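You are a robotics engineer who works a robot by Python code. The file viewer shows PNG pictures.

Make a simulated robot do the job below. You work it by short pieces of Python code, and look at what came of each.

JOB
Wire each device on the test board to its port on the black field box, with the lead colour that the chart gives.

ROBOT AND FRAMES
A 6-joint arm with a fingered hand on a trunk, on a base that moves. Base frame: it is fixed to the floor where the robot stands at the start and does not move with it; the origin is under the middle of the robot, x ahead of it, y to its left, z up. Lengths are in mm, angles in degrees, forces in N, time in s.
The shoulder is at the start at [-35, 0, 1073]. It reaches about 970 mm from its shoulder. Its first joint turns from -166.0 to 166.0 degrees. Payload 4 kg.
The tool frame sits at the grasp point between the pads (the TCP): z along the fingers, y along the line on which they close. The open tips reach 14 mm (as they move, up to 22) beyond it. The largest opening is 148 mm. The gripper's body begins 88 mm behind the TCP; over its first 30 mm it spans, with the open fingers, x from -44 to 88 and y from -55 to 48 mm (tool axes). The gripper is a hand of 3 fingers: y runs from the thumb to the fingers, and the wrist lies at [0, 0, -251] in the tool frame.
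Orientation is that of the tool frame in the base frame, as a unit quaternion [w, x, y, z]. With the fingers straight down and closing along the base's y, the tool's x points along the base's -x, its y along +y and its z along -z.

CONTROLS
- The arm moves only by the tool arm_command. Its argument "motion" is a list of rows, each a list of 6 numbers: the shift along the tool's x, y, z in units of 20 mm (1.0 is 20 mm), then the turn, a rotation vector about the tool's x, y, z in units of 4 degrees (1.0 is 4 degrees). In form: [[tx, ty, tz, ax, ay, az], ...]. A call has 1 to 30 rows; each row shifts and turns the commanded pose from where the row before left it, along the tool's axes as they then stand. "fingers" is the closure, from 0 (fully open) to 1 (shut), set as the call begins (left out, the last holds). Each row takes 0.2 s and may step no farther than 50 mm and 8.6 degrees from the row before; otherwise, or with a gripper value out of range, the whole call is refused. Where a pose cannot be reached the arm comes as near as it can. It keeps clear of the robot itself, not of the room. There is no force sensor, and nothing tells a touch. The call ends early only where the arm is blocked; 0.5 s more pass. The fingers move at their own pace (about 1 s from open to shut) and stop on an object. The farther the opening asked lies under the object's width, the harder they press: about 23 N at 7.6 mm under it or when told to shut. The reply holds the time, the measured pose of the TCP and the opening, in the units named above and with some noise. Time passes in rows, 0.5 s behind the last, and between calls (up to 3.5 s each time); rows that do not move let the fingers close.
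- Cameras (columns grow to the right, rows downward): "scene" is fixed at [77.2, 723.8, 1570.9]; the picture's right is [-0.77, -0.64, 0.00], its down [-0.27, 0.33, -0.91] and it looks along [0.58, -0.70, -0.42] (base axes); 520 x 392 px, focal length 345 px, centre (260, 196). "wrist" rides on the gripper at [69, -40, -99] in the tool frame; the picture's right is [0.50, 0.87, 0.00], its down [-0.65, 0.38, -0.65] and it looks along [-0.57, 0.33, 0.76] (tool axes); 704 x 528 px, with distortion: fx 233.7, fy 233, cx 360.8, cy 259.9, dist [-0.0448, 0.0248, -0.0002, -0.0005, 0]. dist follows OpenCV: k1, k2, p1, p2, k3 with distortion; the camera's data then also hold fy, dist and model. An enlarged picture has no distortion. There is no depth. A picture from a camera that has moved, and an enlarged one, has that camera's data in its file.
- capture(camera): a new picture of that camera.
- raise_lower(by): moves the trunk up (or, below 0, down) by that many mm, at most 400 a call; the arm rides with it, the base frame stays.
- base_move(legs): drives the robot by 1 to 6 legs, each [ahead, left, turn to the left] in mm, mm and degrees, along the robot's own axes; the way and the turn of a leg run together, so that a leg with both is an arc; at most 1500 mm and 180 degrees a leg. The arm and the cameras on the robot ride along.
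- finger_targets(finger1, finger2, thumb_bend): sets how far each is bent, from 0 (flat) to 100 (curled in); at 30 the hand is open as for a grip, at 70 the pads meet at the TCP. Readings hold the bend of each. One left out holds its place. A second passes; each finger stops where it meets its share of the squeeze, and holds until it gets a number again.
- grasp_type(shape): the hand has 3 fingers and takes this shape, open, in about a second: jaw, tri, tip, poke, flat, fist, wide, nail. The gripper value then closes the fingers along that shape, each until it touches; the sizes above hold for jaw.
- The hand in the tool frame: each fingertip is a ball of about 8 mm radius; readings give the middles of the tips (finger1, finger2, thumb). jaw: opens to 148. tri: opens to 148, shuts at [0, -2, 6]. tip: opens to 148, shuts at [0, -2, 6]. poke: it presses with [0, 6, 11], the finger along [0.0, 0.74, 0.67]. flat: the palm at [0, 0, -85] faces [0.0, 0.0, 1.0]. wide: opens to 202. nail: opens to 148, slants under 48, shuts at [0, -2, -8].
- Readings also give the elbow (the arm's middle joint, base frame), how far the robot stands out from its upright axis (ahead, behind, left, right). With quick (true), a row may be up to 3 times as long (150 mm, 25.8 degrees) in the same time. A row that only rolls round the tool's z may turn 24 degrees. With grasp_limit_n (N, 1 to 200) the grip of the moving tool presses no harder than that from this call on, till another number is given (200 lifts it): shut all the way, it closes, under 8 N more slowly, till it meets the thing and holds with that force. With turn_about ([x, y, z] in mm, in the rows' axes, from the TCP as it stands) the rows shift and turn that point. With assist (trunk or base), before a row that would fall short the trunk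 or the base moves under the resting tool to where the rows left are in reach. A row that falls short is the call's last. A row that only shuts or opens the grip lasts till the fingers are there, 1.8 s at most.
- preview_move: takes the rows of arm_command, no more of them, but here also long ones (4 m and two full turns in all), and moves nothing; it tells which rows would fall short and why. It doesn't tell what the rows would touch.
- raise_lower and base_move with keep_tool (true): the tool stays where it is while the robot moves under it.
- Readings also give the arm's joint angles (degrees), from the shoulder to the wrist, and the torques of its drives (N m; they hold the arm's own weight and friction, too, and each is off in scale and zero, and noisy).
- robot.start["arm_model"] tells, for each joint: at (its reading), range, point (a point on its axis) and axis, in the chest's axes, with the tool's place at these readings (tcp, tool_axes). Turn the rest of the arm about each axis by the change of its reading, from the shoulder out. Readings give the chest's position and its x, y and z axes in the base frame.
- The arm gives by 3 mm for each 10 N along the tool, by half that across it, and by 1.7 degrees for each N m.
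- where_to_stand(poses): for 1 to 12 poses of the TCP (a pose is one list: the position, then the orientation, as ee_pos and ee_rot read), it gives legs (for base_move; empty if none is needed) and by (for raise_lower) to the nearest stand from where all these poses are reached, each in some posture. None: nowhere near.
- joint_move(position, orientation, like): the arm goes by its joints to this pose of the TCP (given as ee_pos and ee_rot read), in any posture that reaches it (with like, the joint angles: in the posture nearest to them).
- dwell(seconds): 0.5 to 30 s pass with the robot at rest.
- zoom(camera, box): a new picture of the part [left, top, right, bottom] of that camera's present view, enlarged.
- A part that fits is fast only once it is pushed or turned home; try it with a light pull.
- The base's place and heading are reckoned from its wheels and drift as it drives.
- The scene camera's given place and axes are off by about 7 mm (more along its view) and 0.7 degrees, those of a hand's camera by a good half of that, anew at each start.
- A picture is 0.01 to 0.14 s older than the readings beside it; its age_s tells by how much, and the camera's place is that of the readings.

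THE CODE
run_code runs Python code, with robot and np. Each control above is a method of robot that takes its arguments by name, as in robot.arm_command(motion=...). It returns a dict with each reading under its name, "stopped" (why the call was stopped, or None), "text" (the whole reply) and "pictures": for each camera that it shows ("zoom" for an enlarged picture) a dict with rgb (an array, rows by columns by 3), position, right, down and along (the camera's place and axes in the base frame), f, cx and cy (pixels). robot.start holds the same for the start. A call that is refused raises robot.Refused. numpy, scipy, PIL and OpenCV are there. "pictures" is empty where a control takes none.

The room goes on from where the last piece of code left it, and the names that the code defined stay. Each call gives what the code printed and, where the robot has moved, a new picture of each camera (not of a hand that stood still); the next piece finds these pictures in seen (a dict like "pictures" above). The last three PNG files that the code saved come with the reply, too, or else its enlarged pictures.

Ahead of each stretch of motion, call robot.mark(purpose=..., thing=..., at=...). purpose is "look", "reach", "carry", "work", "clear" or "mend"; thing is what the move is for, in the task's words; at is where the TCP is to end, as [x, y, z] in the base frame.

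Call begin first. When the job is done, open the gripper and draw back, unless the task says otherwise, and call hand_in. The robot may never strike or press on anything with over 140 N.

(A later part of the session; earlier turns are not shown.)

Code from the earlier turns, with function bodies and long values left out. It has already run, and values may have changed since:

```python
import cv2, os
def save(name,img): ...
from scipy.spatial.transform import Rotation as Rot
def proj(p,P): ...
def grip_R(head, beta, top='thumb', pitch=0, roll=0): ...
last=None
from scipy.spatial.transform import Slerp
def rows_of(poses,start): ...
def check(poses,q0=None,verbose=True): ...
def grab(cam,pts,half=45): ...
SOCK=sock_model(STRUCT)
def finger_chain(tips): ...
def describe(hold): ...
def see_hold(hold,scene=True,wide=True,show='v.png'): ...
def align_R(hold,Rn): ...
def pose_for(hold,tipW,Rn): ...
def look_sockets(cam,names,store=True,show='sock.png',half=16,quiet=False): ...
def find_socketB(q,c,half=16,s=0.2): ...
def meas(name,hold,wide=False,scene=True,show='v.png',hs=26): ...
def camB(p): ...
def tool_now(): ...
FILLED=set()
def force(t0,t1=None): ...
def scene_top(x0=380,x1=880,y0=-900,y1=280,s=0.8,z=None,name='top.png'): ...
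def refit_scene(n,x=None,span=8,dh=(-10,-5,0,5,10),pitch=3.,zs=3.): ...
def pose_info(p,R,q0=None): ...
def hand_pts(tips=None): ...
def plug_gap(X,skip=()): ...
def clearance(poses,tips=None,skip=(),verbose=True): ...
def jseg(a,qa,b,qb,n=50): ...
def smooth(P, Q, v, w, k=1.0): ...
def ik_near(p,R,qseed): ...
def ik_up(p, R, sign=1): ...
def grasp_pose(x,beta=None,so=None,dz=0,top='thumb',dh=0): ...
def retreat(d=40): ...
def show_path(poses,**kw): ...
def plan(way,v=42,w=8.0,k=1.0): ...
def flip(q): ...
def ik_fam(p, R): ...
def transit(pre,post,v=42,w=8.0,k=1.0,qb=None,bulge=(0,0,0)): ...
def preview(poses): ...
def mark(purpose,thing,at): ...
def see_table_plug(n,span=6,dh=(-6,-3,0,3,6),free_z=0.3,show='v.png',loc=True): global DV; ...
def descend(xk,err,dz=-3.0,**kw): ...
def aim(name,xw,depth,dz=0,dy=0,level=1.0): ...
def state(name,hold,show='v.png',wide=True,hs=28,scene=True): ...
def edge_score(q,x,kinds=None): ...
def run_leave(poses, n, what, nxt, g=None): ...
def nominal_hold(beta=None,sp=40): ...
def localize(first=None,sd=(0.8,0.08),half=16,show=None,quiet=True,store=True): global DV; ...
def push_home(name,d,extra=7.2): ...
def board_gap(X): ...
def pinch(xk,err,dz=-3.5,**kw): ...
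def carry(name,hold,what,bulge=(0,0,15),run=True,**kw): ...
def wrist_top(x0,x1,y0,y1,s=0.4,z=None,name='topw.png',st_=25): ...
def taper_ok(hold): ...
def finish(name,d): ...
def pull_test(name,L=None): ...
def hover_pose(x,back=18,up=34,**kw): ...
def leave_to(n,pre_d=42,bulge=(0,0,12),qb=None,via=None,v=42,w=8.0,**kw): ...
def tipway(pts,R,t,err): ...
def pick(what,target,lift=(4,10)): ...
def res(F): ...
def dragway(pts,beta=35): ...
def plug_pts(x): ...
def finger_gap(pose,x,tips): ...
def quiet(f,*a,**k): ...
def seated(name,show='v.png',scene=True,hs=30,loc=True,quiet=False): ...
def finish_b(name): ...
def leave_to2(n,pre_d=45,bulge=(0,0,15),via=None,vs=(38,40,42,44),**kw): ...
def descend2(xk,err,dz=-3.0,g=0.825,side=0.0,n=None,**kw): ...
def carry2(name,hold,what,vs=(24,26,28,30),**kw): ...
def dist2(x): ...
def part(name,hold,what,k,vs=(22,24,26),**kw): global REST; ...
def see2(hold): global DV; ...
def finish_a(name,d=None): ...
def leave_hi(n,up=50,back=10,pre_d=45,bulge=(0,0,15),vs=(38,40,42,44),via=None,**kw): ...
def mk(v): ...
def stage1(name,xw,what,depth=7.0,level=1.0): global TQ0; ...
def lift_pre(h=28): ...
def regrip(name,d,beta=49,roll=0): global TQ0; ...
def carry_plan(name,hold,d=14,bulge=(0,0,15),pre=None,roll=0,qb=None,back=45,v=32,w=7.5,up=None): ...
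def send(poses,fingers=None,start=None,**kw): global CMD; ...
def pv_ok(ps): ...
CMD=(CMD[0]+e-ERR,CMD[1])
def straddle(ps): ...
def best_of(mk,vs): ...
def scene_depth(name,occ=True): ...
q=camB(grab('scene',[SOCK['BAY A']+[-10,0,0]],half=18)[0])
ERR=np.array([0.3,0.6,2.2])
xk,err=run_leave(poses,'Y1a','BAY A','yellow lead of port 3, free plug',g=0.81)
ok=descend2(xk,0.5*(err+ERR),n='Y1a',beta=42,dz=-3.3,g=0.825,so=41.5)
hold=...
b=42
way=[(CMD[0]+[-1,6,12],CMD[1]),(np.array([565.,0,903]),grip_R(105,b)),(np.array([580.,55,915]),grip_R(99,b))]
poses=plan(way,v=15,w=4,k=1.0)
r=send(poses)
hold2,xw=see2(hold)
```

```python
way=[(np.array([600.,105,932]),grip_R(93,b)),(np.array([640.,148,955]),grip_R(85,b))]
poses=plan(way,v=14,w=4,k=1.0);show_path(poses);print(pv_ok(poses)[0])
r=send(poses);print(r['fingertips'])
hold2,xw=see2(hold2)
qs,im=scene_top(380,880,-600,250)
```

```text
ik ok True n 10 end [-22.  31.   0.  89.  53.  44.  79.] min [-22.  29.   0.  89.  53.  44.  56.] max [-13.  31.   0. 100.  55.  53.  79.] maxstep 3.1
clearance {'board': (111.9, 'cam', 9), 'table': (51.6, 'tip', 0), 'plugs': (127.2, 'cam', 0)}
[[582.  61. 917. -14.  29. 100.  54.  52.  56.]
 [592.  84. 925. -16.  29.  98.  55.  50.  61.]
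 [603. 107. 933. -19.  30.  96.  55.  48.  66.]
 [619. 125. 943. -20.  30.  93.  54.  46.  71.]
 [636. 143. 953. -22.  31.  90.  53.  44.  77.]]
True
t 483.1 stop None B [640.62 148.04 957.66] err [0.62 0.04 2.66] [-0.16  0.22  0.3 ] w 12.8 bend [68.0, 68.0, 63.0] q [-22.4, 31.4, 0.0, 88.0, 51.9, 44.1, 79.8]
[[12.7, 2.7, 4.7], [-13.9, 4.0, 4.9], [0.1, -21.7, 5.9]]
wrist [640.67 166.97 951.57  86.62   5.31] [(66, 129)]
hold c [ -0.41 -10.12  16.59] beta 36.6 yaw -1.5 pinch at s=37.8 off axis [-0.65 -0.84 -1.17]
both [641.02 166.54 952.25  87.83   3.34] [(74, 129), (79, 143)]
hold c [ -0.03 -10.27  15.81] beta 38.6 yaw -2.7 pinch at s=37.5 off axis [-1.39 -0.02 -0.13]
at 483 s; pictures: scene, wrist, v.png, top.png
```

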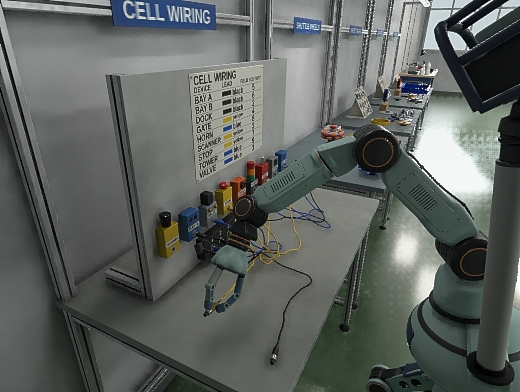

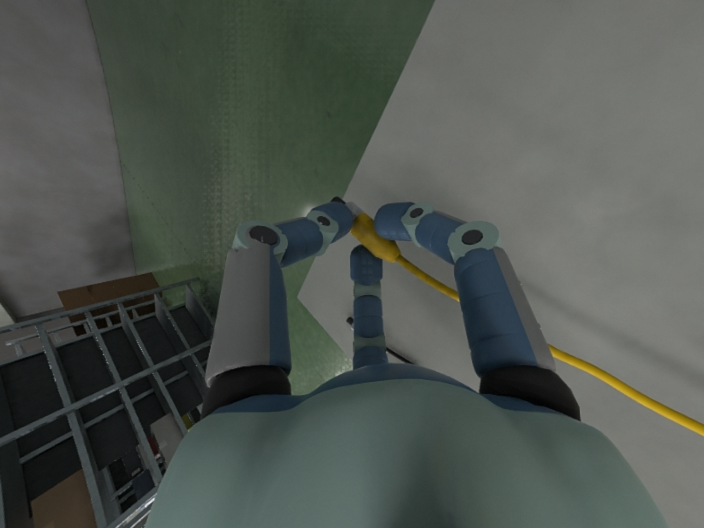

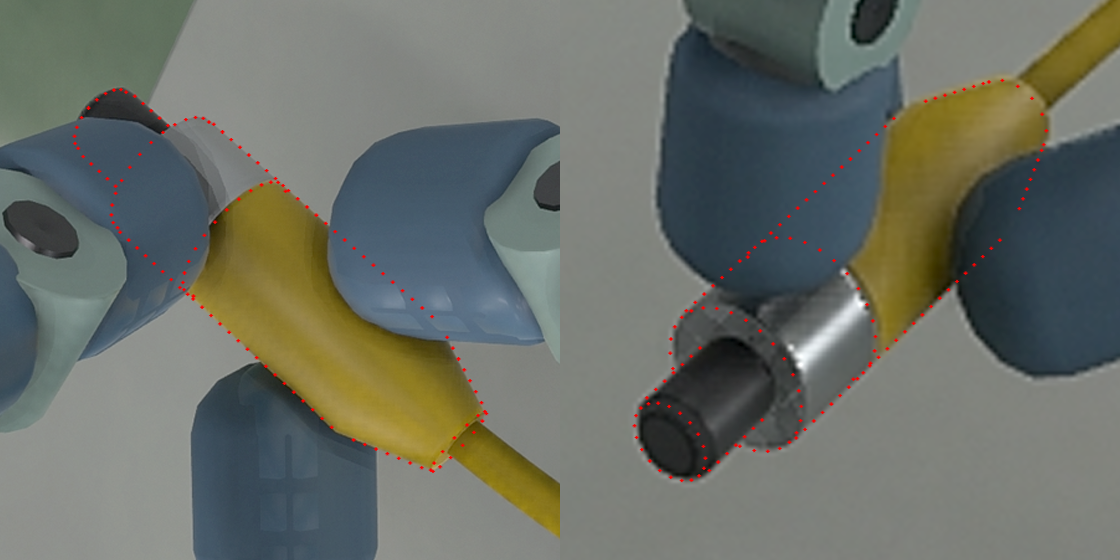

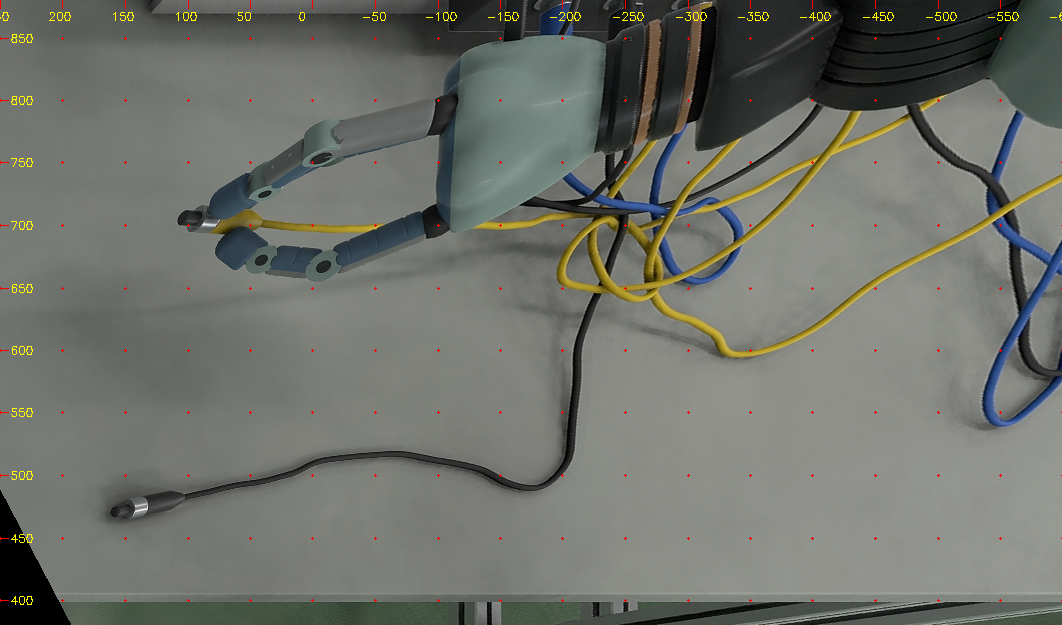

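```python
def mk(v):
    ps=carry_plan('SCANNER',hold2,pre=[],bulge=(-10,10,5),roll=0,v=v,w=min(8,v/20*7.2))
    return [(CMD[0]+0.4*(ps[0][0]-CMD[0]),Slerp([0,1],Rot.from_matrix([CMD[1],ps[0][1]]))(0.4).as_matrix())]+ps
ps=best_of(mk,(17,18,19,20,21));show_path(ps)
mark('carry','yellow plug of port 3 to SCANNER',ps[-1][0])
r=send(ps);print(r['fingertips'])
localize('SCANNER');hold,xa,xb=meas('SCANNER',hold2,wide=True);print(tool_now()[0]-CMD[0])
qs,im=scene_top(380,880,-600,250)
```

```text
ok [True, True, True, False, False] min j5 3.0 step 7.5 v 21 n 16
ik ok True n 16 end [-30.  33.   0.  74. 138. -36.  59.] min [-33.  21.   0.  74.  52. -36.  59.] max [-22.  33.   0. 105. 138.  44.  80.] maxstep 7.5
clearance {'board': (19.6, 'tip', 15), 'table': (90.6, 'tip', 0), 'plugs': (58.0, 'j3', 15)}
[[ 641.  147.  956.  -22.   31.   90.   54.   42.   79.]
 [ 648.  141.  963.  -23.   28.   95.   61.   35.   78.]
 [ 661.  130.  973.  -24.   24.  101.   74.   23.   76.]
 [ 676.  117.  983.  -27.   22.  105.   87.   10.   74.]
 [ 694.  101.  992.  -30.   21.  104.  100.   -3.   73.]
 [ 715.   82. 1000.  -32.   23.   98.  114.  -17.   70.]
 [ 738.   62. 1007.  -33.   26.   89.  128.  -30.   68.]
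 [ 778.   55. 1009.  -31.   32.   77.  137.  -36.   61.]]
t 486.8 stop None B [ 790.42   55.9  1009.86] err [1.58 1.   1.1 ] [-0.12  0.22  0.17] w 12.7 bend [68.0, 68.0, 63.0] q [-29.9, 33.5, 0.0, 73.6, 139.4, -36.8, 57.5]
[[12.7, 2.7, 4.7], [-13.9, 4.0, 4.9], [0.1, -21.7, 5.9]]
localize ['SCANNER'] [ 0.87 -0.59  0.23 -0.01 -0.02 -0.02] rms 0.03
wrist: tip [-13.32   2.65  -0.69] ang [2.07 1.22] [(58, 129)]
both: tip [-13.36   2.25   0.87] ang [2.04 2.25] [(51, 129), (50, 129)]
hold c [-1.59 -9.96 16.22] beta 37.2 yaw -4.6 pinch at s=37.5 off axis [-0.42 -0.61 -0.87]
[-0.09  1.56  1.44]
at 489 s; pictures: scene, wrist, v.png, top.png
```

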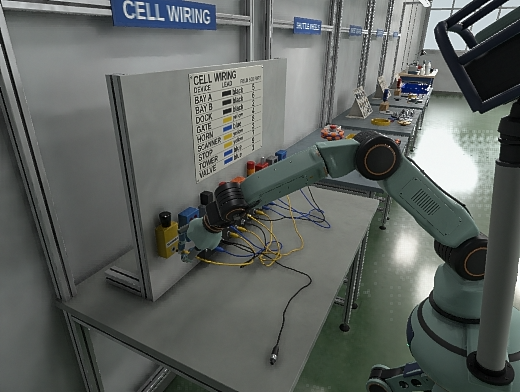

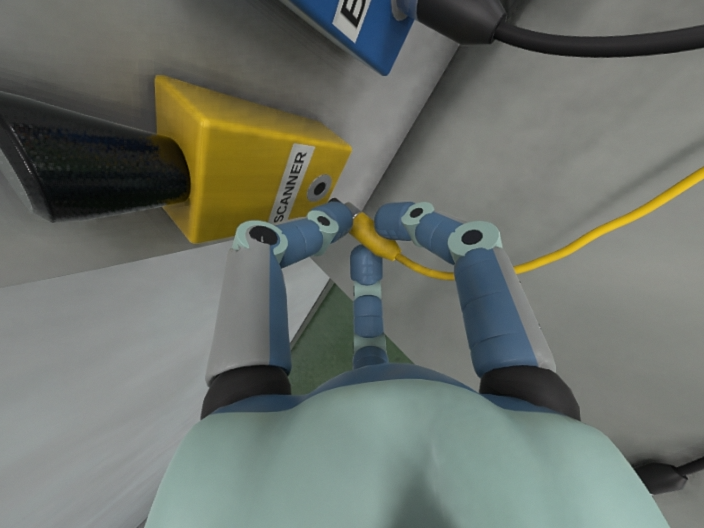

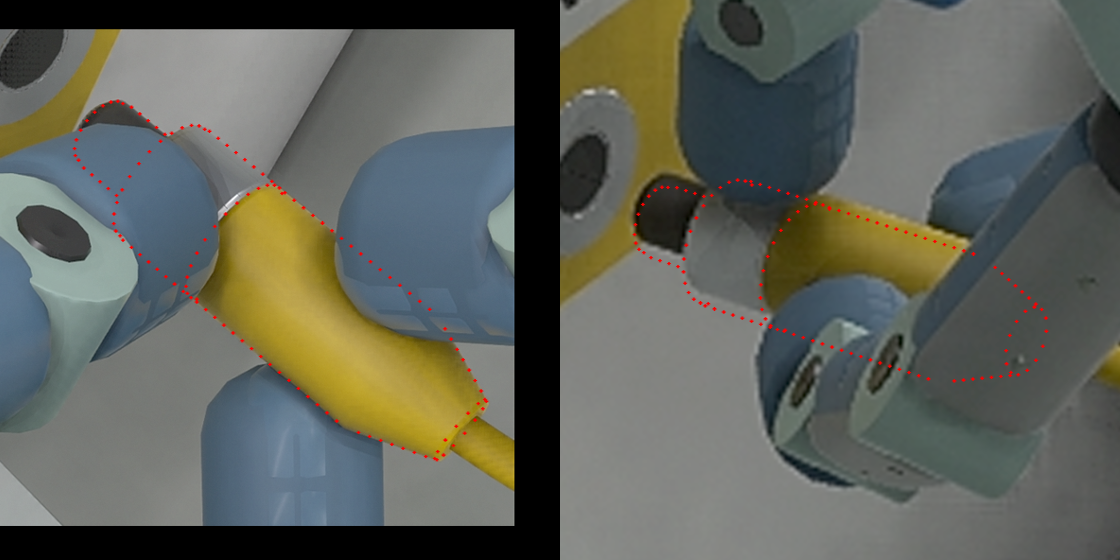

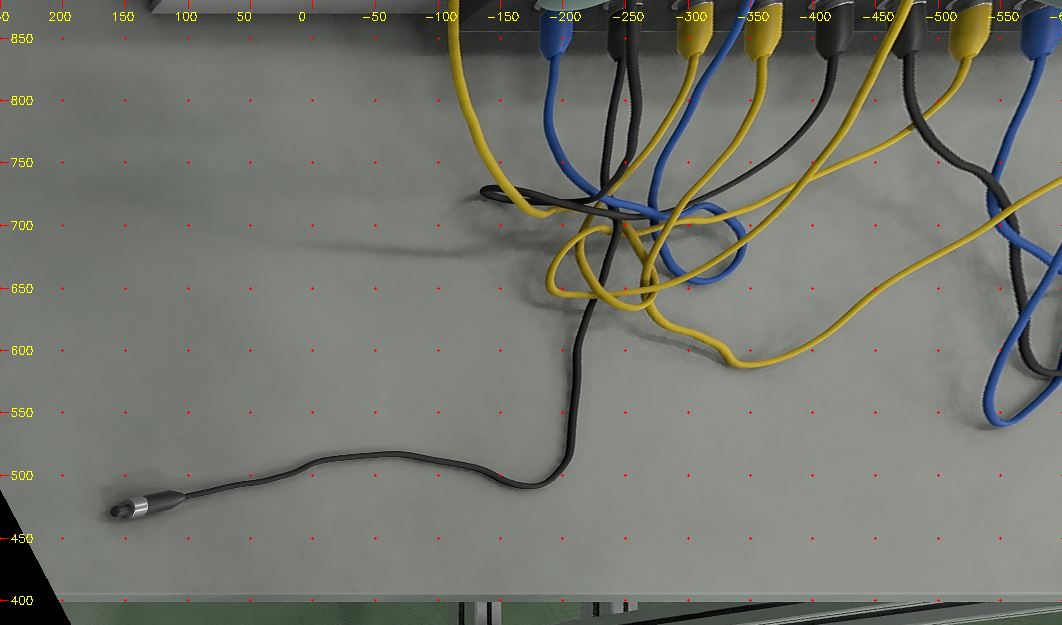

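```python
d,xw,hold=stage1('SCANNER',xb,'yellow plug into SCANNER',depth=9.6,level=0.9)
```

```text
clearance {'board': (1.4, 'tip', 0), 'table': (143.8, 'tip', 0), 'plugs': (53.4, 'j2', 0)}
t 490.9 stop None B [ 810.07   54.   1010.56] err [-1.8   0.09  1.3 ] [-0.1   0.24  0.03] w 14.4 bend [67.0, 67.0, 63.0] q [-29.1, 38.0, 0.0, 64.1, 144.8, -42.7, 52.2]
no sockets
SEATED depth 5.1 (scan 5.7) off [0.05 0.18] ang [0.81 2.6 ] [(59, 129), (36, 127)] force [5.56 0.33 1.91] tool err [-2.2   0.99  2.39]
hold c [-0.92 -8.84 15.67] beta 33.7 yaw -5.3 pinch at s=38.3 off axis [-0.32 -0.28 -0.48]
tips [[12.8, 4.7, 5.1], [-11.9, 7.3, 5.1], [0.1, -21.7, 5.9]] [67.0, 67.0, 63.0]
at 491 s; pictures: scene, wrist, v.png
```

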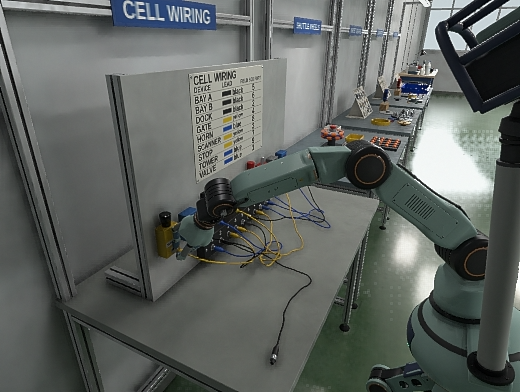

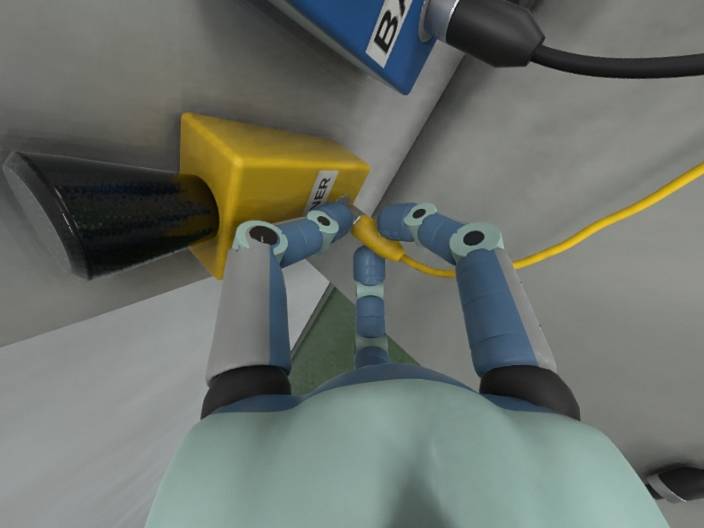

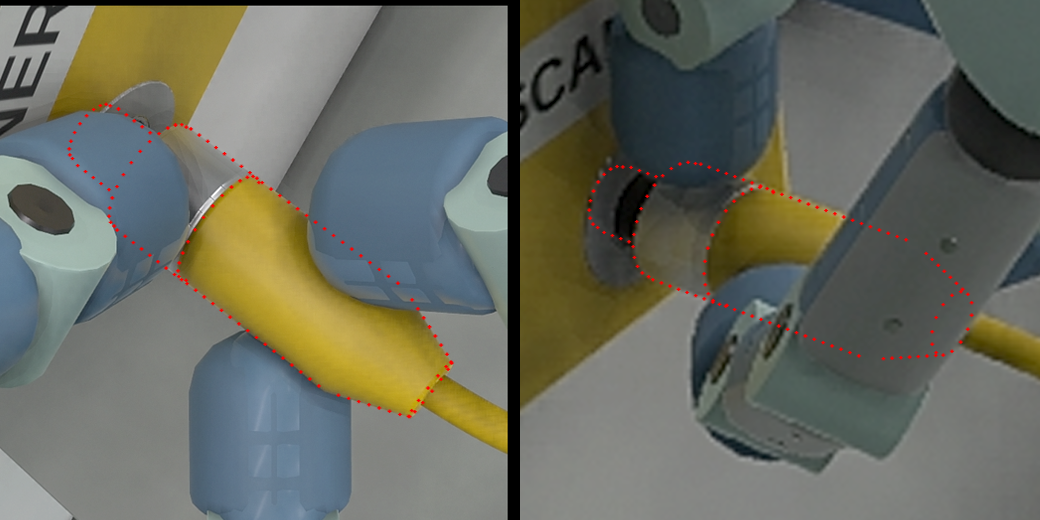

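```python
ERR=np.array([-0.2,1.2,2.3])
d,xw,hold=regrip('SCANNER',4.8,roll=0)
```

```text
t 492.4 stop None B [ 796.25   53.58 1009.06] err [0.49 0.14 1.13] [-0.07  0.29 -0.16] w 28.2 bend [62.0, 62.0, 62.0] q [-30.3, 31.4, 0.0, 83.0, 111.9, -27.5, 82.5]
no sockets
SEATED depth 4.8 (scan 4.9) off [0.14 0.28] ang [1.93 4.32] [(69, 127), (84, 129)] force [0. 0. 0.] tool err [0.48 0.66 2.73]
hold c [ -0.21 -14.36  26.79] beta 44.4 yaw -2.2 pinch at s=52.2 off axis [-0.16  1.56  1.59]
tips [[19.6, 9.5, 6.3], [-17.9, 10.9, 5.4], [0.1, -22.4, 5.7]] [62.0, 62.0, 62.0]
at 492 s; pictures: scene, wrist, v0.png
```

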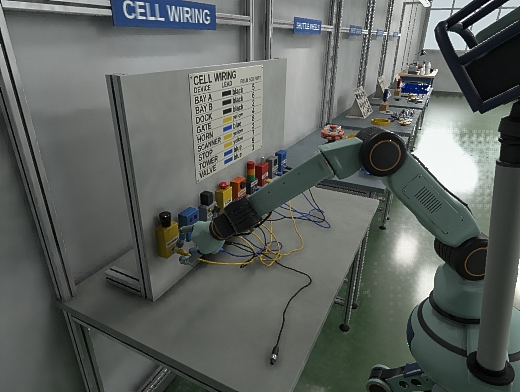

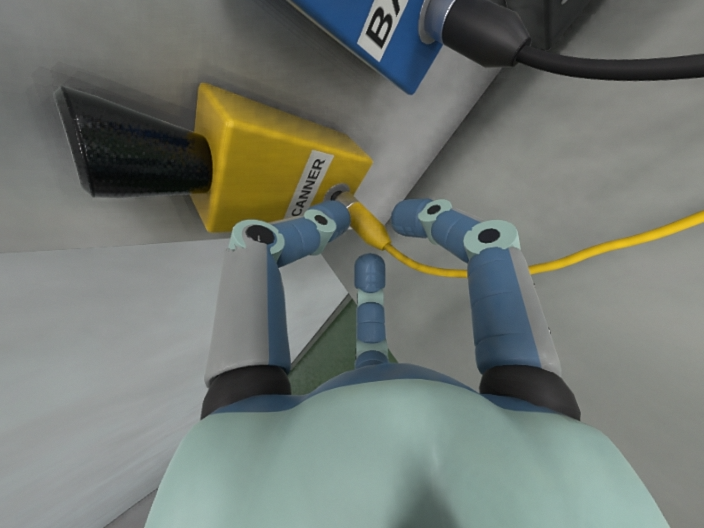

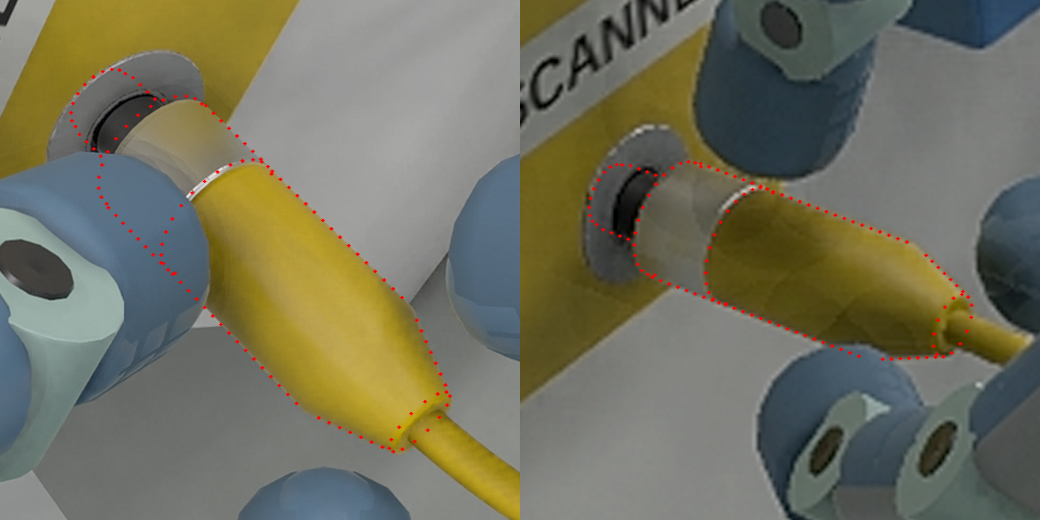

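```python
d,xw,hold=finish_a('SCANNER',4.7)
if d>9.3:
    d,xw,hold=pull_test('SCANNER',L=9.0);scene_depth('SCANNER')
```

```text
t 493.4 bend [70.0, 70.0, 66.0] w 7.7 tips [[11.5, 3.7, 2.1], [-10.0, 3.6, 2.4], [-0.3, -16.2, 6.2]] None
no sockets
SEATED depth 4.6 (scan 4.8) off [ 0.15 -0.09] ang [ 1.95 -2.07] [(45, 125), (50, 127)] force [ 3.03  1.02 -0.26] tool err [0.25 0.63 2.66]
hold c [ -0.26 -15.82  25.51] beta 50.8 yaw -2.3 pinch at s=50.3 off axis [-0.19  0.29  0.23]
tips [[11.5, 3.7, 2.1], [-10.0, 3.6, 2.4], [-0.3, -16.2, 6.2]] [70.0, 70.0, 66.0]
taper 50.3 -0.4 -0.2
t 494.8 stop None B [ 804.06   54.62 1010.66] err [-4.3   1.18  2.73] [-0.1   0.4  -0.27] w 7.8 bend [69.0, 70.0, 66.0] q [-29.9, 32.7, 0.0, 80.4, 114.8, -27.8, 79.1]
no sockets
SEATED depth 10.5 (scan 10.9) off [ 0.27 -0.25] ang [ 1.43 -1.49] [(34, 127), (29, 127)] force [12.35  0.44  0.21] tool err [-3.79  1.41  3.85]
hold c [  0.25 -12.94  24.46] beta 50.0 yaw -1.7 pinch at s=49.4 off axis [-1.12  0.93  0.74]
tips [[10.6, 7.5, 2.8], [-10.6, 6.3, 2.5], [-0.1, -13.5, 4.6]] [69.0, 70.0, 66.0]
t 495.8 stop None B [ 801.8    53.17 1009.26] err [ 2.43 -0.27  1.33] [-0.07  0.29 -0.16] w 7.3 bend [70.0, 70.0, 66.0] q [-30.1, 32.0, 0.0, 82.0, 112.7, -27.5, 81.5]
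no sockets
SEATED depth 11.0 (scan 10.9) off [0.74 0.59] ang [4.29 3.28] [(22, 127), (31, 129)] force [-1.94 -1.08 -0.51] tool err [ 1.53 -0.97  1.94]
hold c [ -1.65 -16.52  27.02] beta 45.4 yaw -4.6 pinch at s=51.7 off axis [-1.6  -2.14 -2.29]
tips [[10.2, 3.7, 2.4], [-11.6, 3.4, 2.0], [-0.6, -14.8, 4.6]] [70.0, 70.0, 66.0]
SCANNER [(9.84, np.float64(9.5), 0, 0), (9.72, np.float64(9.75), 0, 0), (9.32, np.float64(9.25), 0, 0), (8.83, np.float64(9.0), 0, 0)]
at 496 s; pictures: scene, wrist, v1.png, v0.png, v.png
```

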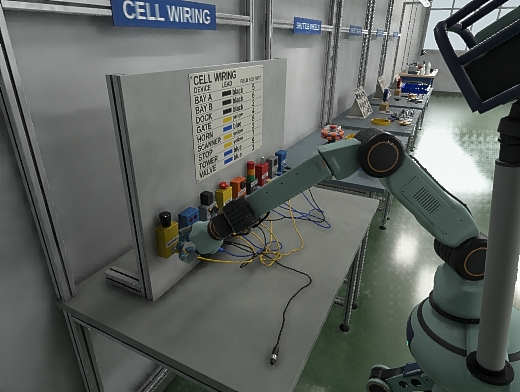

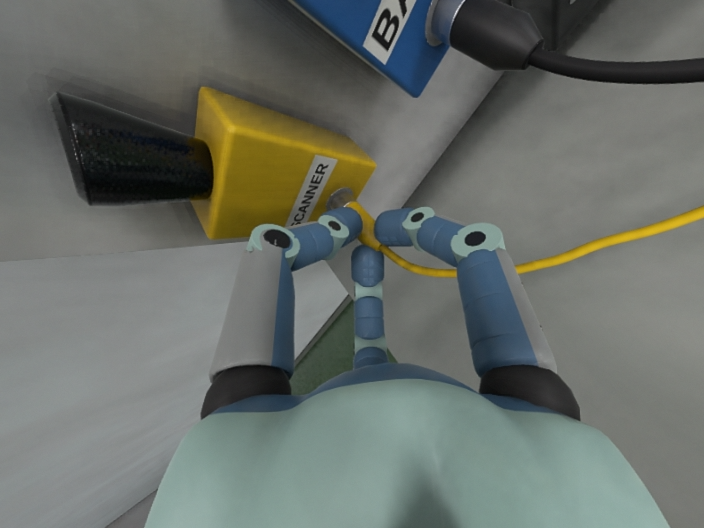

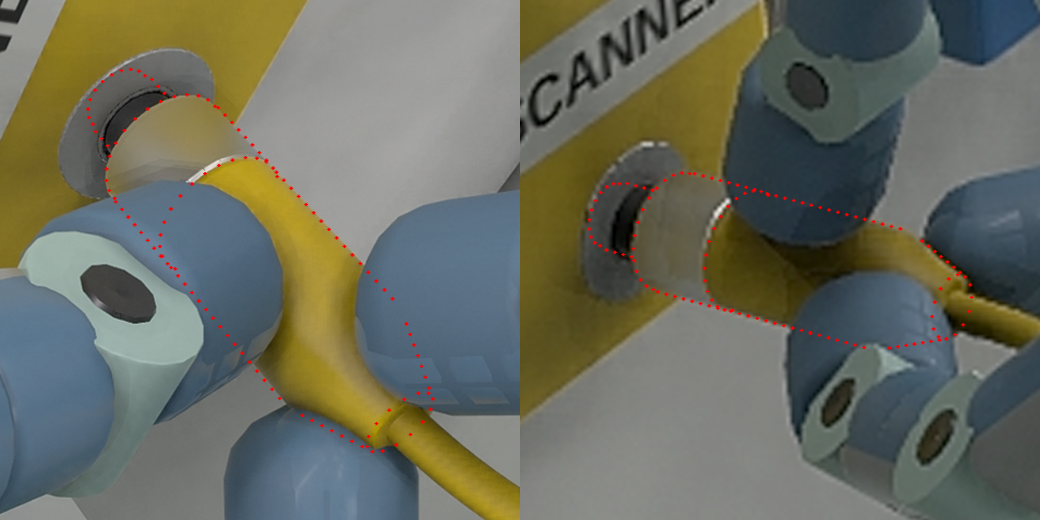

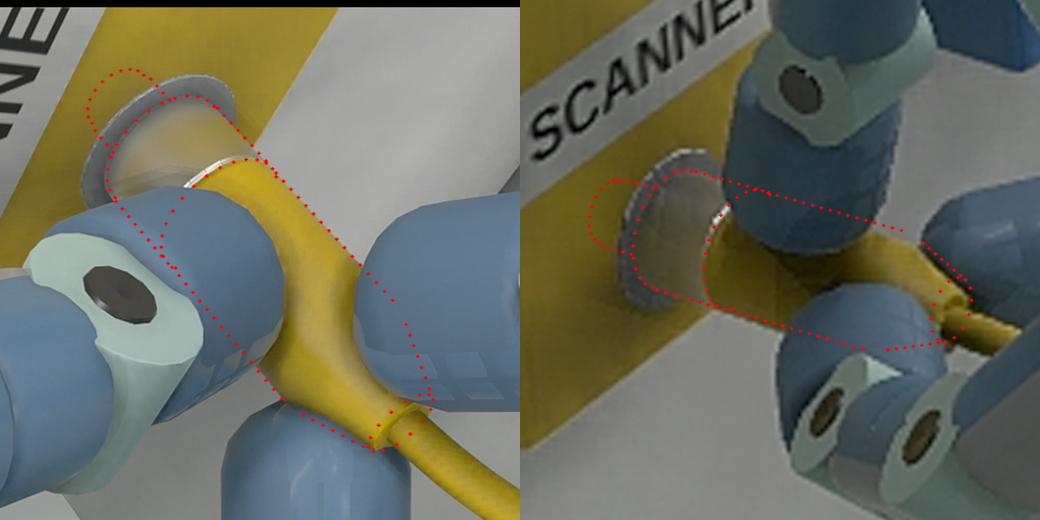

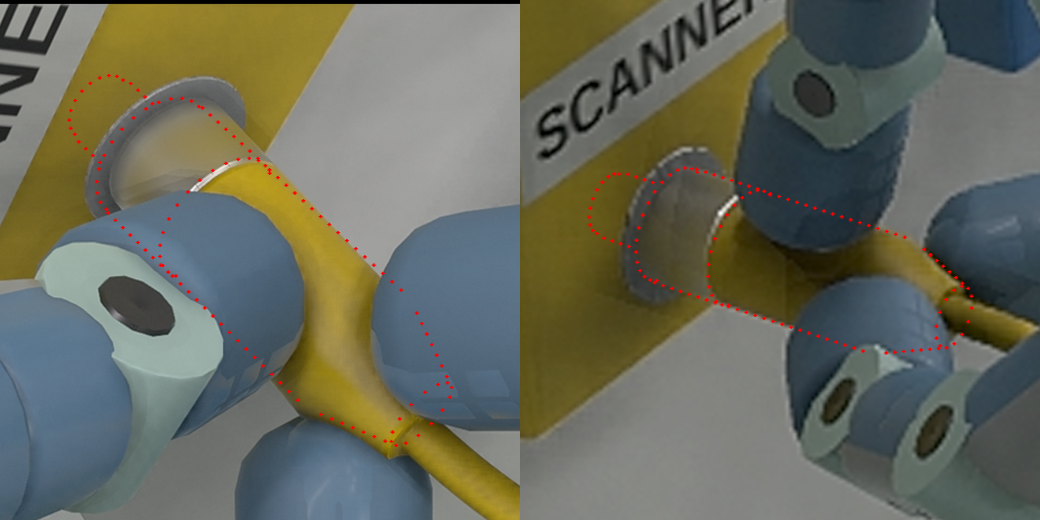

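```python
FILLED.add('SCANNER')
refit_scene('K2b');ERR=np.array([0.2,0.8,2.3])
poses=leave_to2('K2b',pre_d=55,bulge=(0,0,20),beta=44,vs=(36,38,40,42,44))
qs,im=scene_top(380,880,-600,250)
# the DOCK button
q=camB(grab('scene',[SOCK['DOCK']+[-10,0,40]],half=60)[0]);save('v.png',cv2.resize(q['rgb'],None,fx=2,fy=2,interpolation=cv2.INTER_CUBIC))
```

```text
K2b [474.85 139.26 855.17 102.11   0.01] [(119, 143)]
ok [False, False, False, False, False] min j5 3.0 step 7.3 v 44 n 16
Traceback (most recent call last):
  File "code253", line 3, in <module>
    poses=leave_to2('K2b',pre_d=55,bulge=(0,0,20),beta=44,vs=(36,38,40,42,44))
  File "code141", line 2, in leave_to2
    ps=best_of(lambda v:leave_to(n,pre_d=pre_d,bulge=bulge,via=via,v=v,w=min(8.2,v/42*8),**kw),vs)
  File "code239", line 16, in best_of
    out.sort(key=lambda o:o[:3],reverse=True);o=out[0];print('ok',[k[0] for k in out],'min j5 %.1f step %.1f'%(o[1],-o[2]),'v',o[3],'n',len(o[4]));assert o[0]
                                                                                                                                                          ~^^^
AssertionError
at 496 s; pictures: scene, wrist, 3192_zoom.png
```

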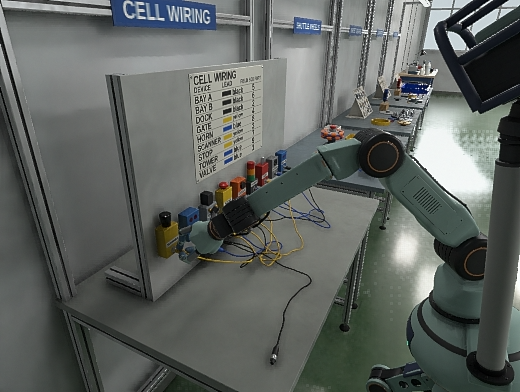

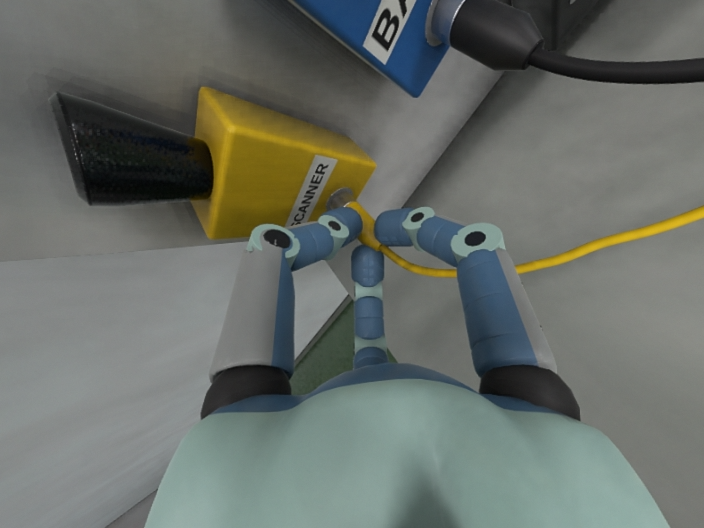

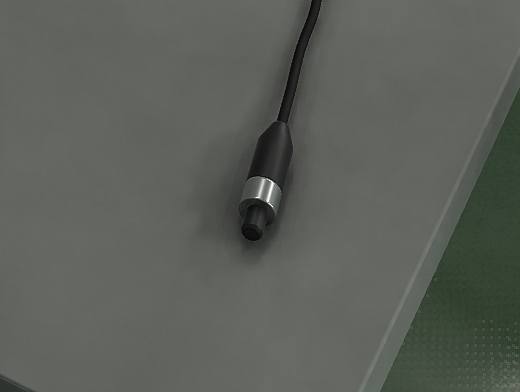

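```python
ps=straddle(quiet(lambda v:leave_to('K2b',pre_d=55,bulge=(0,0,20),v=v,w=min(8.2,v/42*8),beta=44),38))
ok,Qs=check(ps);print(np.c_[np.array([p for p,R in ps]),Qs[1:]].round(0))
rows=np.array(rows_of(ps,CMD));print(np.linalg.norm(rows[:,3:],axis=1).round(2),np.linalg.norm(rows[:,:3],axis=1).round(2))
print(pv_ok(ps)[1][:700])
```

```text
ik ok True n 18 end [-21.  25.   0. 116.  66.  45.  43.] min [-32.  12.   0.  82.  65. -28.  43.] max [-21.  32.   0. 119. 113.  45.  84.] maxstep 5.6
[[ 799.   53. 1008.  -30.   32.    0.   83.  110.  -27.   84.]
 [ 787.   53. 1021.  -31.   29.    0.   86.  111.  -28.   84.]
 [ 757.   54. 1042.  -32.   24.    0.   91.  110.  -27.   83.]
 [ 735.   57. 1043.  -32.   20.    0.   97.  107.  -23.   81.]
 [ 716.   60. 1039.  -32.   18.    0.  101.  104.  -18.   78.]
 [ 698.   63. 1033.  -31.   16.    0.  105.  101.  -13.   76.]
 [ 679.   66. 1027.  -30.   14.    0.  109.   98.   -8.   73.]
 [ 661.   69. 1020.  -29.   13.    0.  112.   94.   -3.   71.]
 [ 641.   72. 1012.  -28.   12.    0.  114.   91.    3.   67.]
 [ 621.   75. 1003.  -27.   12.    0.  116.   88.    8.   65.]
 [ 602.   78.  992.  -25.   12.    0.  118.   84.   14.   62.]
 [ 582.   82.  981.  -24.   12.    0.  119.   81.   19.   60.]
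 [ 562.   85.  969.  -23.   13.    0.  119.   77.   25.   57.]
 [ 543.   88.  957.  -22.   15.    0.  119.   74.   30.   54.]
 [ 524.   91.  944.  -21.   17.    0.  119.   71.   35.   52.]
 [ 506.   94.  931.  -21.   19.    0.  118.   67.   40.   49.]
 [ 487.   98.  913.  -21.   23.    0.  116.   65.   45.   46.]
 [ 482.  103.  897.  -21.   25.    0.  116.   66.   45.   43.]]
[0.   0.   0.64 1.72 1.76 1.76 1.76 1.76 1.78 1.79 1.79 1.79 1.79 1.79 1.79 1.79 1.79 0.4 ] [0.   0.91 1.81 1.15 0.95 0.97 0.99 1.02 1.06 1.1  1.12 1.15 1.16 1.16 1.16 1.14 1.29 0.89]
would fall short: row 9 (row 9: the arm can't take that pose from this posture; short by 14.0 mm and 5.0 degrees; another posture of the arm reaches the last pose; with assist the robot looks for a place from which the rows are in reach)
fingertips at the last pose, as now bent (base frame): [[458.0, 210.0, 899.0], [438.0, 201.0, 899.0], [442.0, 221.0, 910.0]]
at 496 s; pictures: scene, wrist
```

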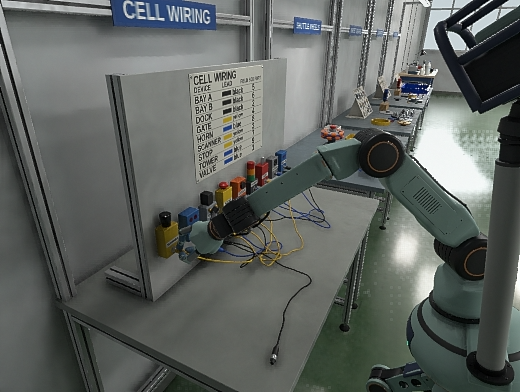

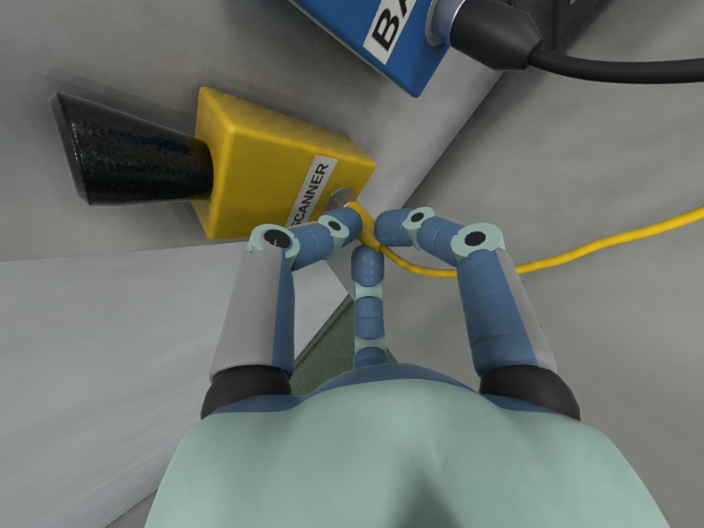

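```python
def tune(ps,ds=np.arange(-2.4,2.41,0.4)):
    ok,Qs=check(ps,verbose=False);j=Qs[:,5];k=np.where(j[:-1]*j[1:]<0)[0]
    if len(k)!=1: return ps
    c=k[0]-0.5;N=len(ps);wd=min(4.,N-1-c,c-0.5)
    def mk(d): return [(p,R@Rot.from_euler('x',d*max(0,np.cos(np.pi/2*min(1,abs(i-c)/wd)))**2,degrees=True).as_matrix()) for i,(p,R) in enumerate(ps)]
    res=[pv_ok(mk(d))[0] for d in ds];print([(round(float(d),1),r) for d,r in zip(ds,res)])
    good_=[d for d,r in zip(ds,res) if r];assert good_
    d=good_[len(good_)//2];print('tilt',d);return mk(d)
ps=straddle(quiet(lambda v:leave_to('K2b',pre_d=55,bulge=(0,0,20),v=v,w=min(8.2,v/42*8),beta=44),40))
poses=tune(ps);show_path(poses,skip=('SCANNER',))
print(np.linalg.norm(np.array(rows_of(poses,CMD))[:,3:],axis=1).max())
qs,im=scene_top(380,880,-600,250)
```

```text
[(-2.4, False), (-2.0, False), (-1.6, False), (-1.2, False), (-0.8, False), (-0.4, False), (-0.0, False), (0.4, True), (0.8, True), (1.2, False), (1.6, False), (2.0, False), (2.4, False)]
tilt 0.7999999999999994
ik ok True n 17 end [-21.  25.   0. 116.  66.  45.  43.] min [-32.  12.   0.  82.  65. -28.  43.] max [-21.  32.   0. 119. 113.  45.  97.] maxstep 50.3
clearance {'board': (17.3, 'tip', 0), 'table': (33.7, 'tip', 16), 'plugs': (52.6, 'j2', 0)}
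[[ 798.   53. 1009.  -30.   32.   83.  110.  -27.   84.]
 [ 749.   55. 1044.  -32.   23.   93.  109.  -26.   82.]
 [ 705.   62. 1035.  -31.   17.  104.  101.  -15.   78.]
 [ 662.   69. 1020.  -29.   13.  112.   69.   -3.   97.]
 [ 621.   75. 1002.  -26.   12.  117.   93.    9.   59.]
 [ 582.   82.  981.  -24.   12.  119.   81.   19.   59.]
 [ 543.   88.  957.  -22.   15.  119.   74.   30.   54.]
 [ 505.   94.  930.  -21.   19.  118.   67.   40.   49.]
 [ 482.  103.  897.  -21.   25.  116.   66.   45.   43.]]
2.014087478872246
at 496 s; pictures: scene, wrist, top.png
```

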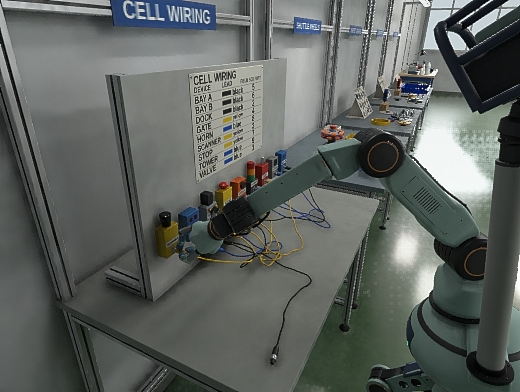

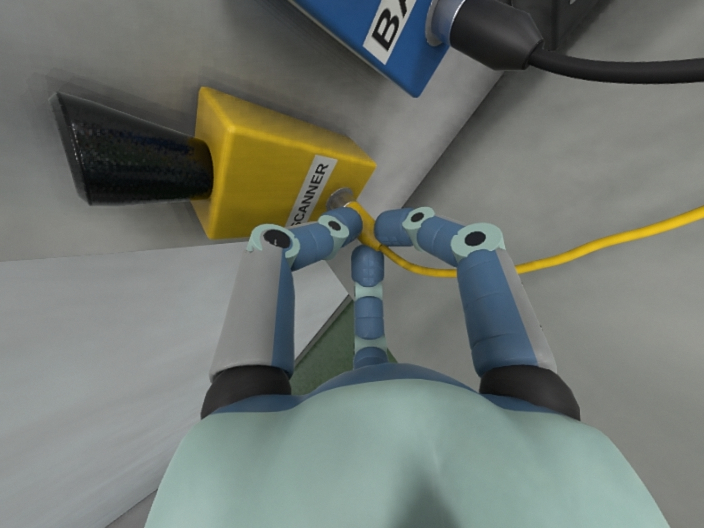

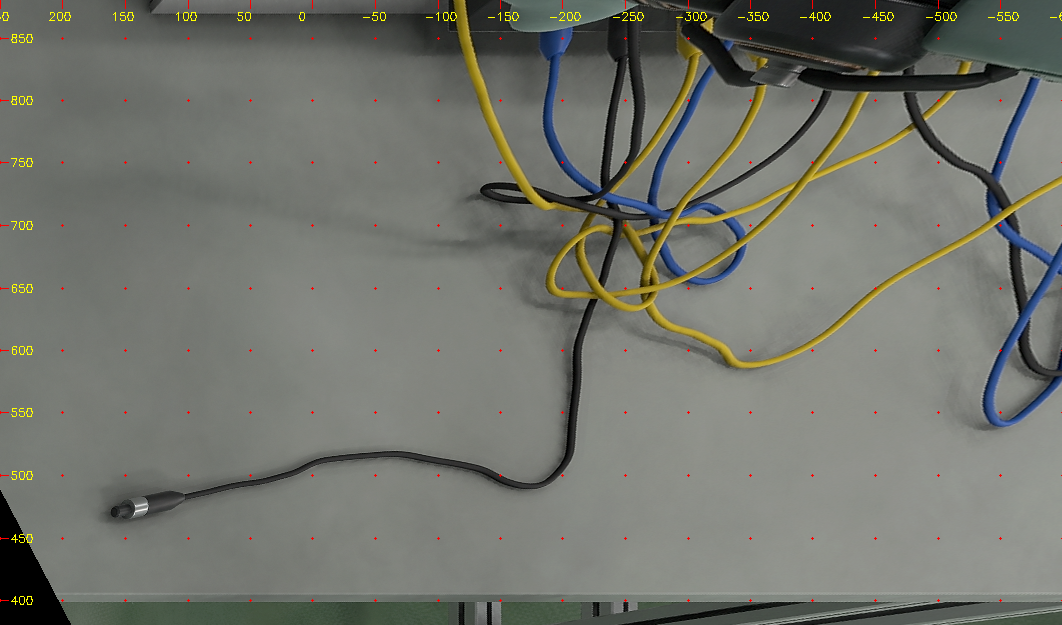

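```python
poses=tune(ps,ds=np.array([0.45,0.6,0.75]))
xk,err=run_leave(poses,'K2b','SCANNER','black lead of port 2, free plug',g=0.81)
print(scene_depth('SCANNER',occ=False)[0].shape)
ok=descend2(xk,0.5*(err+ERR),n='K2b',beta=45,dz=-3.3,g=0.825,so=43.0);print(ok)
if ok: hold,xw=pick('black plug of port 2 to DOCK','DOCK')
```

```text
[(0.5, True), (0.6, True), (0.8, True)]
tilt 0.6
t 499.6 stop None B [482.56 103.22 900.26] err [0.35 0.   3.22] [-0.    0.19 -0.13] w 27.7 bend [62.0, 63.0, 63.0] q [-21.2, 24.8, 0.0, 115.7, 65.2, 45.1, 44.4]
[[19.6, 11.2, 5.9], [-19.1, 11.4, 6.5], [-0.3, -21.5, 5.8]]
K2b [474.3  138.76 855.23 102.38  -0.07] [(91, 127)] moved [-0.55 -0.5   0.06  0.27 -0.08] tool err [-1.36 -0.22  3.14]
SCANNER [(11.59, np.float64(9.75), 0, 0), (11.56, np.float64(9.5), 0, 0), (11.39, np.float64(10.0), 0, 0), (11.32, np.float64(9.25), 0, 0)]
(420, 420, 3)
t 501.0 stop None B [481.15 119.51 864.26] err [ 2.15 -0.15  2.88] [-0.07 -0.15 -0.06] w 26.0 bend [64.0, 64.0, 63.0] q [-22.6, 30.1, 0.0, 114.8, 71.1, 43.3, 38.0]
[[17.6, 8.4, 4.2], [-17.9, 8.8, 5.0], [0.0, -20.6, 6.5]] [array([495.3, 121. , 856.7]), array([460.5, 113.8, 855.8])] [-1.57  0.53  4.2 ]
K2b [473.65 140.01 855.43 101.93   0.47] [(83, 127)] moved [-0.65  1.25  0.2  -0.45  0.54] tool err [-1.57  0.53  4.2 ]
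hold c [ 0.51 -7.04 21.46] beta 44.6 yaw 0.3 pinch at s=43.0 off axis [-0.53 -0.71 -0.71]
True
t 501.9 bend [66.0, 67.0, 63.0] w 16.0 tips [[13.9, 6.2, 6.3], [-12.9, 5.8, 5.0], [0.0, -20.6, 6.5]] None
t 502.7 stop None B [479.68 120.25 872.76] err [0.68 0.59 1.38] [-0.22 -0.11 -0.18] w 16.5 bend [66.0, 67.0, 63.0] q [-22.7, 28.9, 0.0, 114.9, 70.0, 43.6, 39.6]
t 503.6 bend [67.0, 69.0, 63.0] w 13.3 tips [[14.1, 2.9, 4.7], [-12.2, 2.3, 2.5], [0.0, -20.6, 6.5]] None
plug [476.66 143.07 869.34 100.55   3.37] [(64, 129)]
hold c [  1.25 -12.95  19.31] beta 41.6 yaw 1.6 pinch at s=42.1 off axis [ 0.33 -0.95 -1.08]
at 504 s; pictures: scene, wrist, v.png
```

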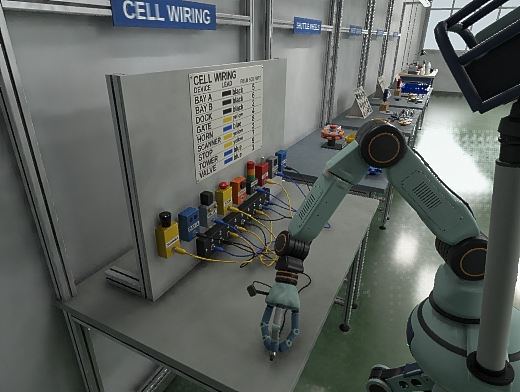

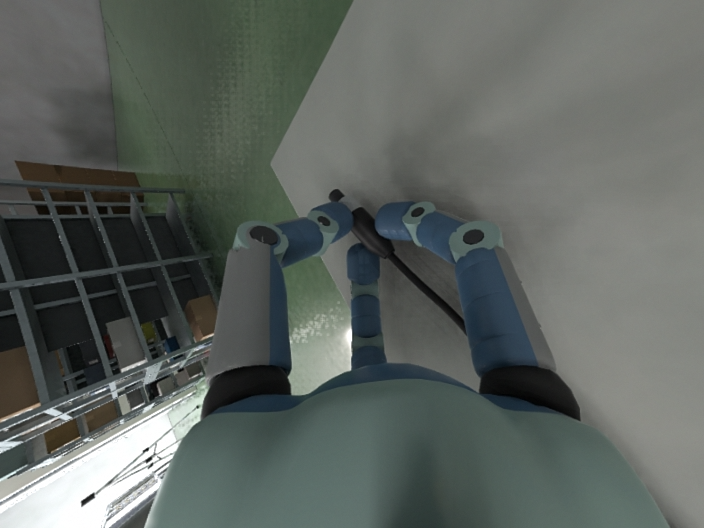

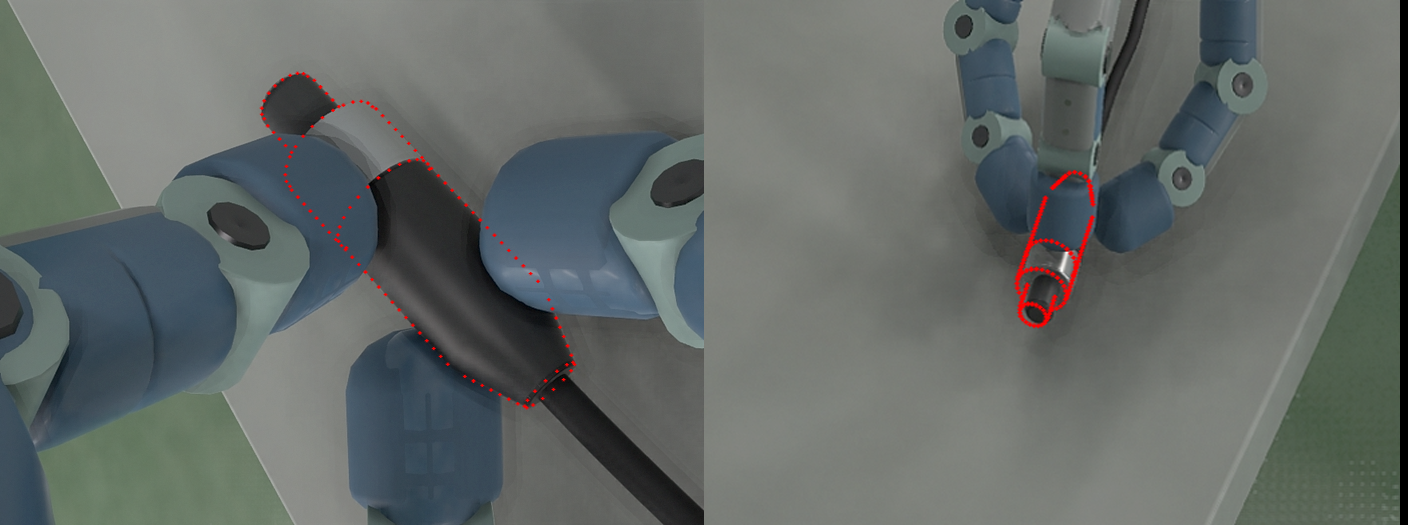

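```python
S=SOCK['DOCK']
q=camB(grab('scene',[S+[-10,0,40]],half=60)[0]);im=cv2.resize(q['rgb'],None,fx=2.5,fy=2.5,interpolation=cv2.INTER_CUBIC)
th=np.linspace(0,2*np.pi,40)
for dx,col in((0,(0,255,0)),(-8,(255,0,0))):
    P=S+np.c_[np.full(40,dx),15*np.cos(th),56+15*np.sin(th)]
    for u,v in proj(q,P): cv2.circle(im,(int((u+0.5)*2.5),int((v+0.5)*2.5)),1,col,-1)
save('v.png',im)
for roll in (0,6):
    b_=np.degrees(np.arctan2(hold[1][2],-hold[1][1]))
    pi,Ri=pose_for(hold,S+[6,0,0],grip_R(0,b_,roll=roll))
    t,j3,j2,bb=finger_chain(last['fingertips'])[2]
    print(roll,[(pi+Ri@c-S).round(1) for c in(t,j3,j2,bb)])
```

```text
0 [array([-14.8,   1.2,  14.9]), array([-19.3,   1.1,  35.5]), array([-23.2,   1. ,  70.4]), array([-68.7,  -0.3,  94.9])]
6 [array([-14.8,  -0.3,  14.9]), array([-19.3,  -2.6,  35.4]), array([-23.2,  -6.4,  70.2]), array([-68.7, -10.2,  94.4])]
at 504 s; pictures: v.png
```

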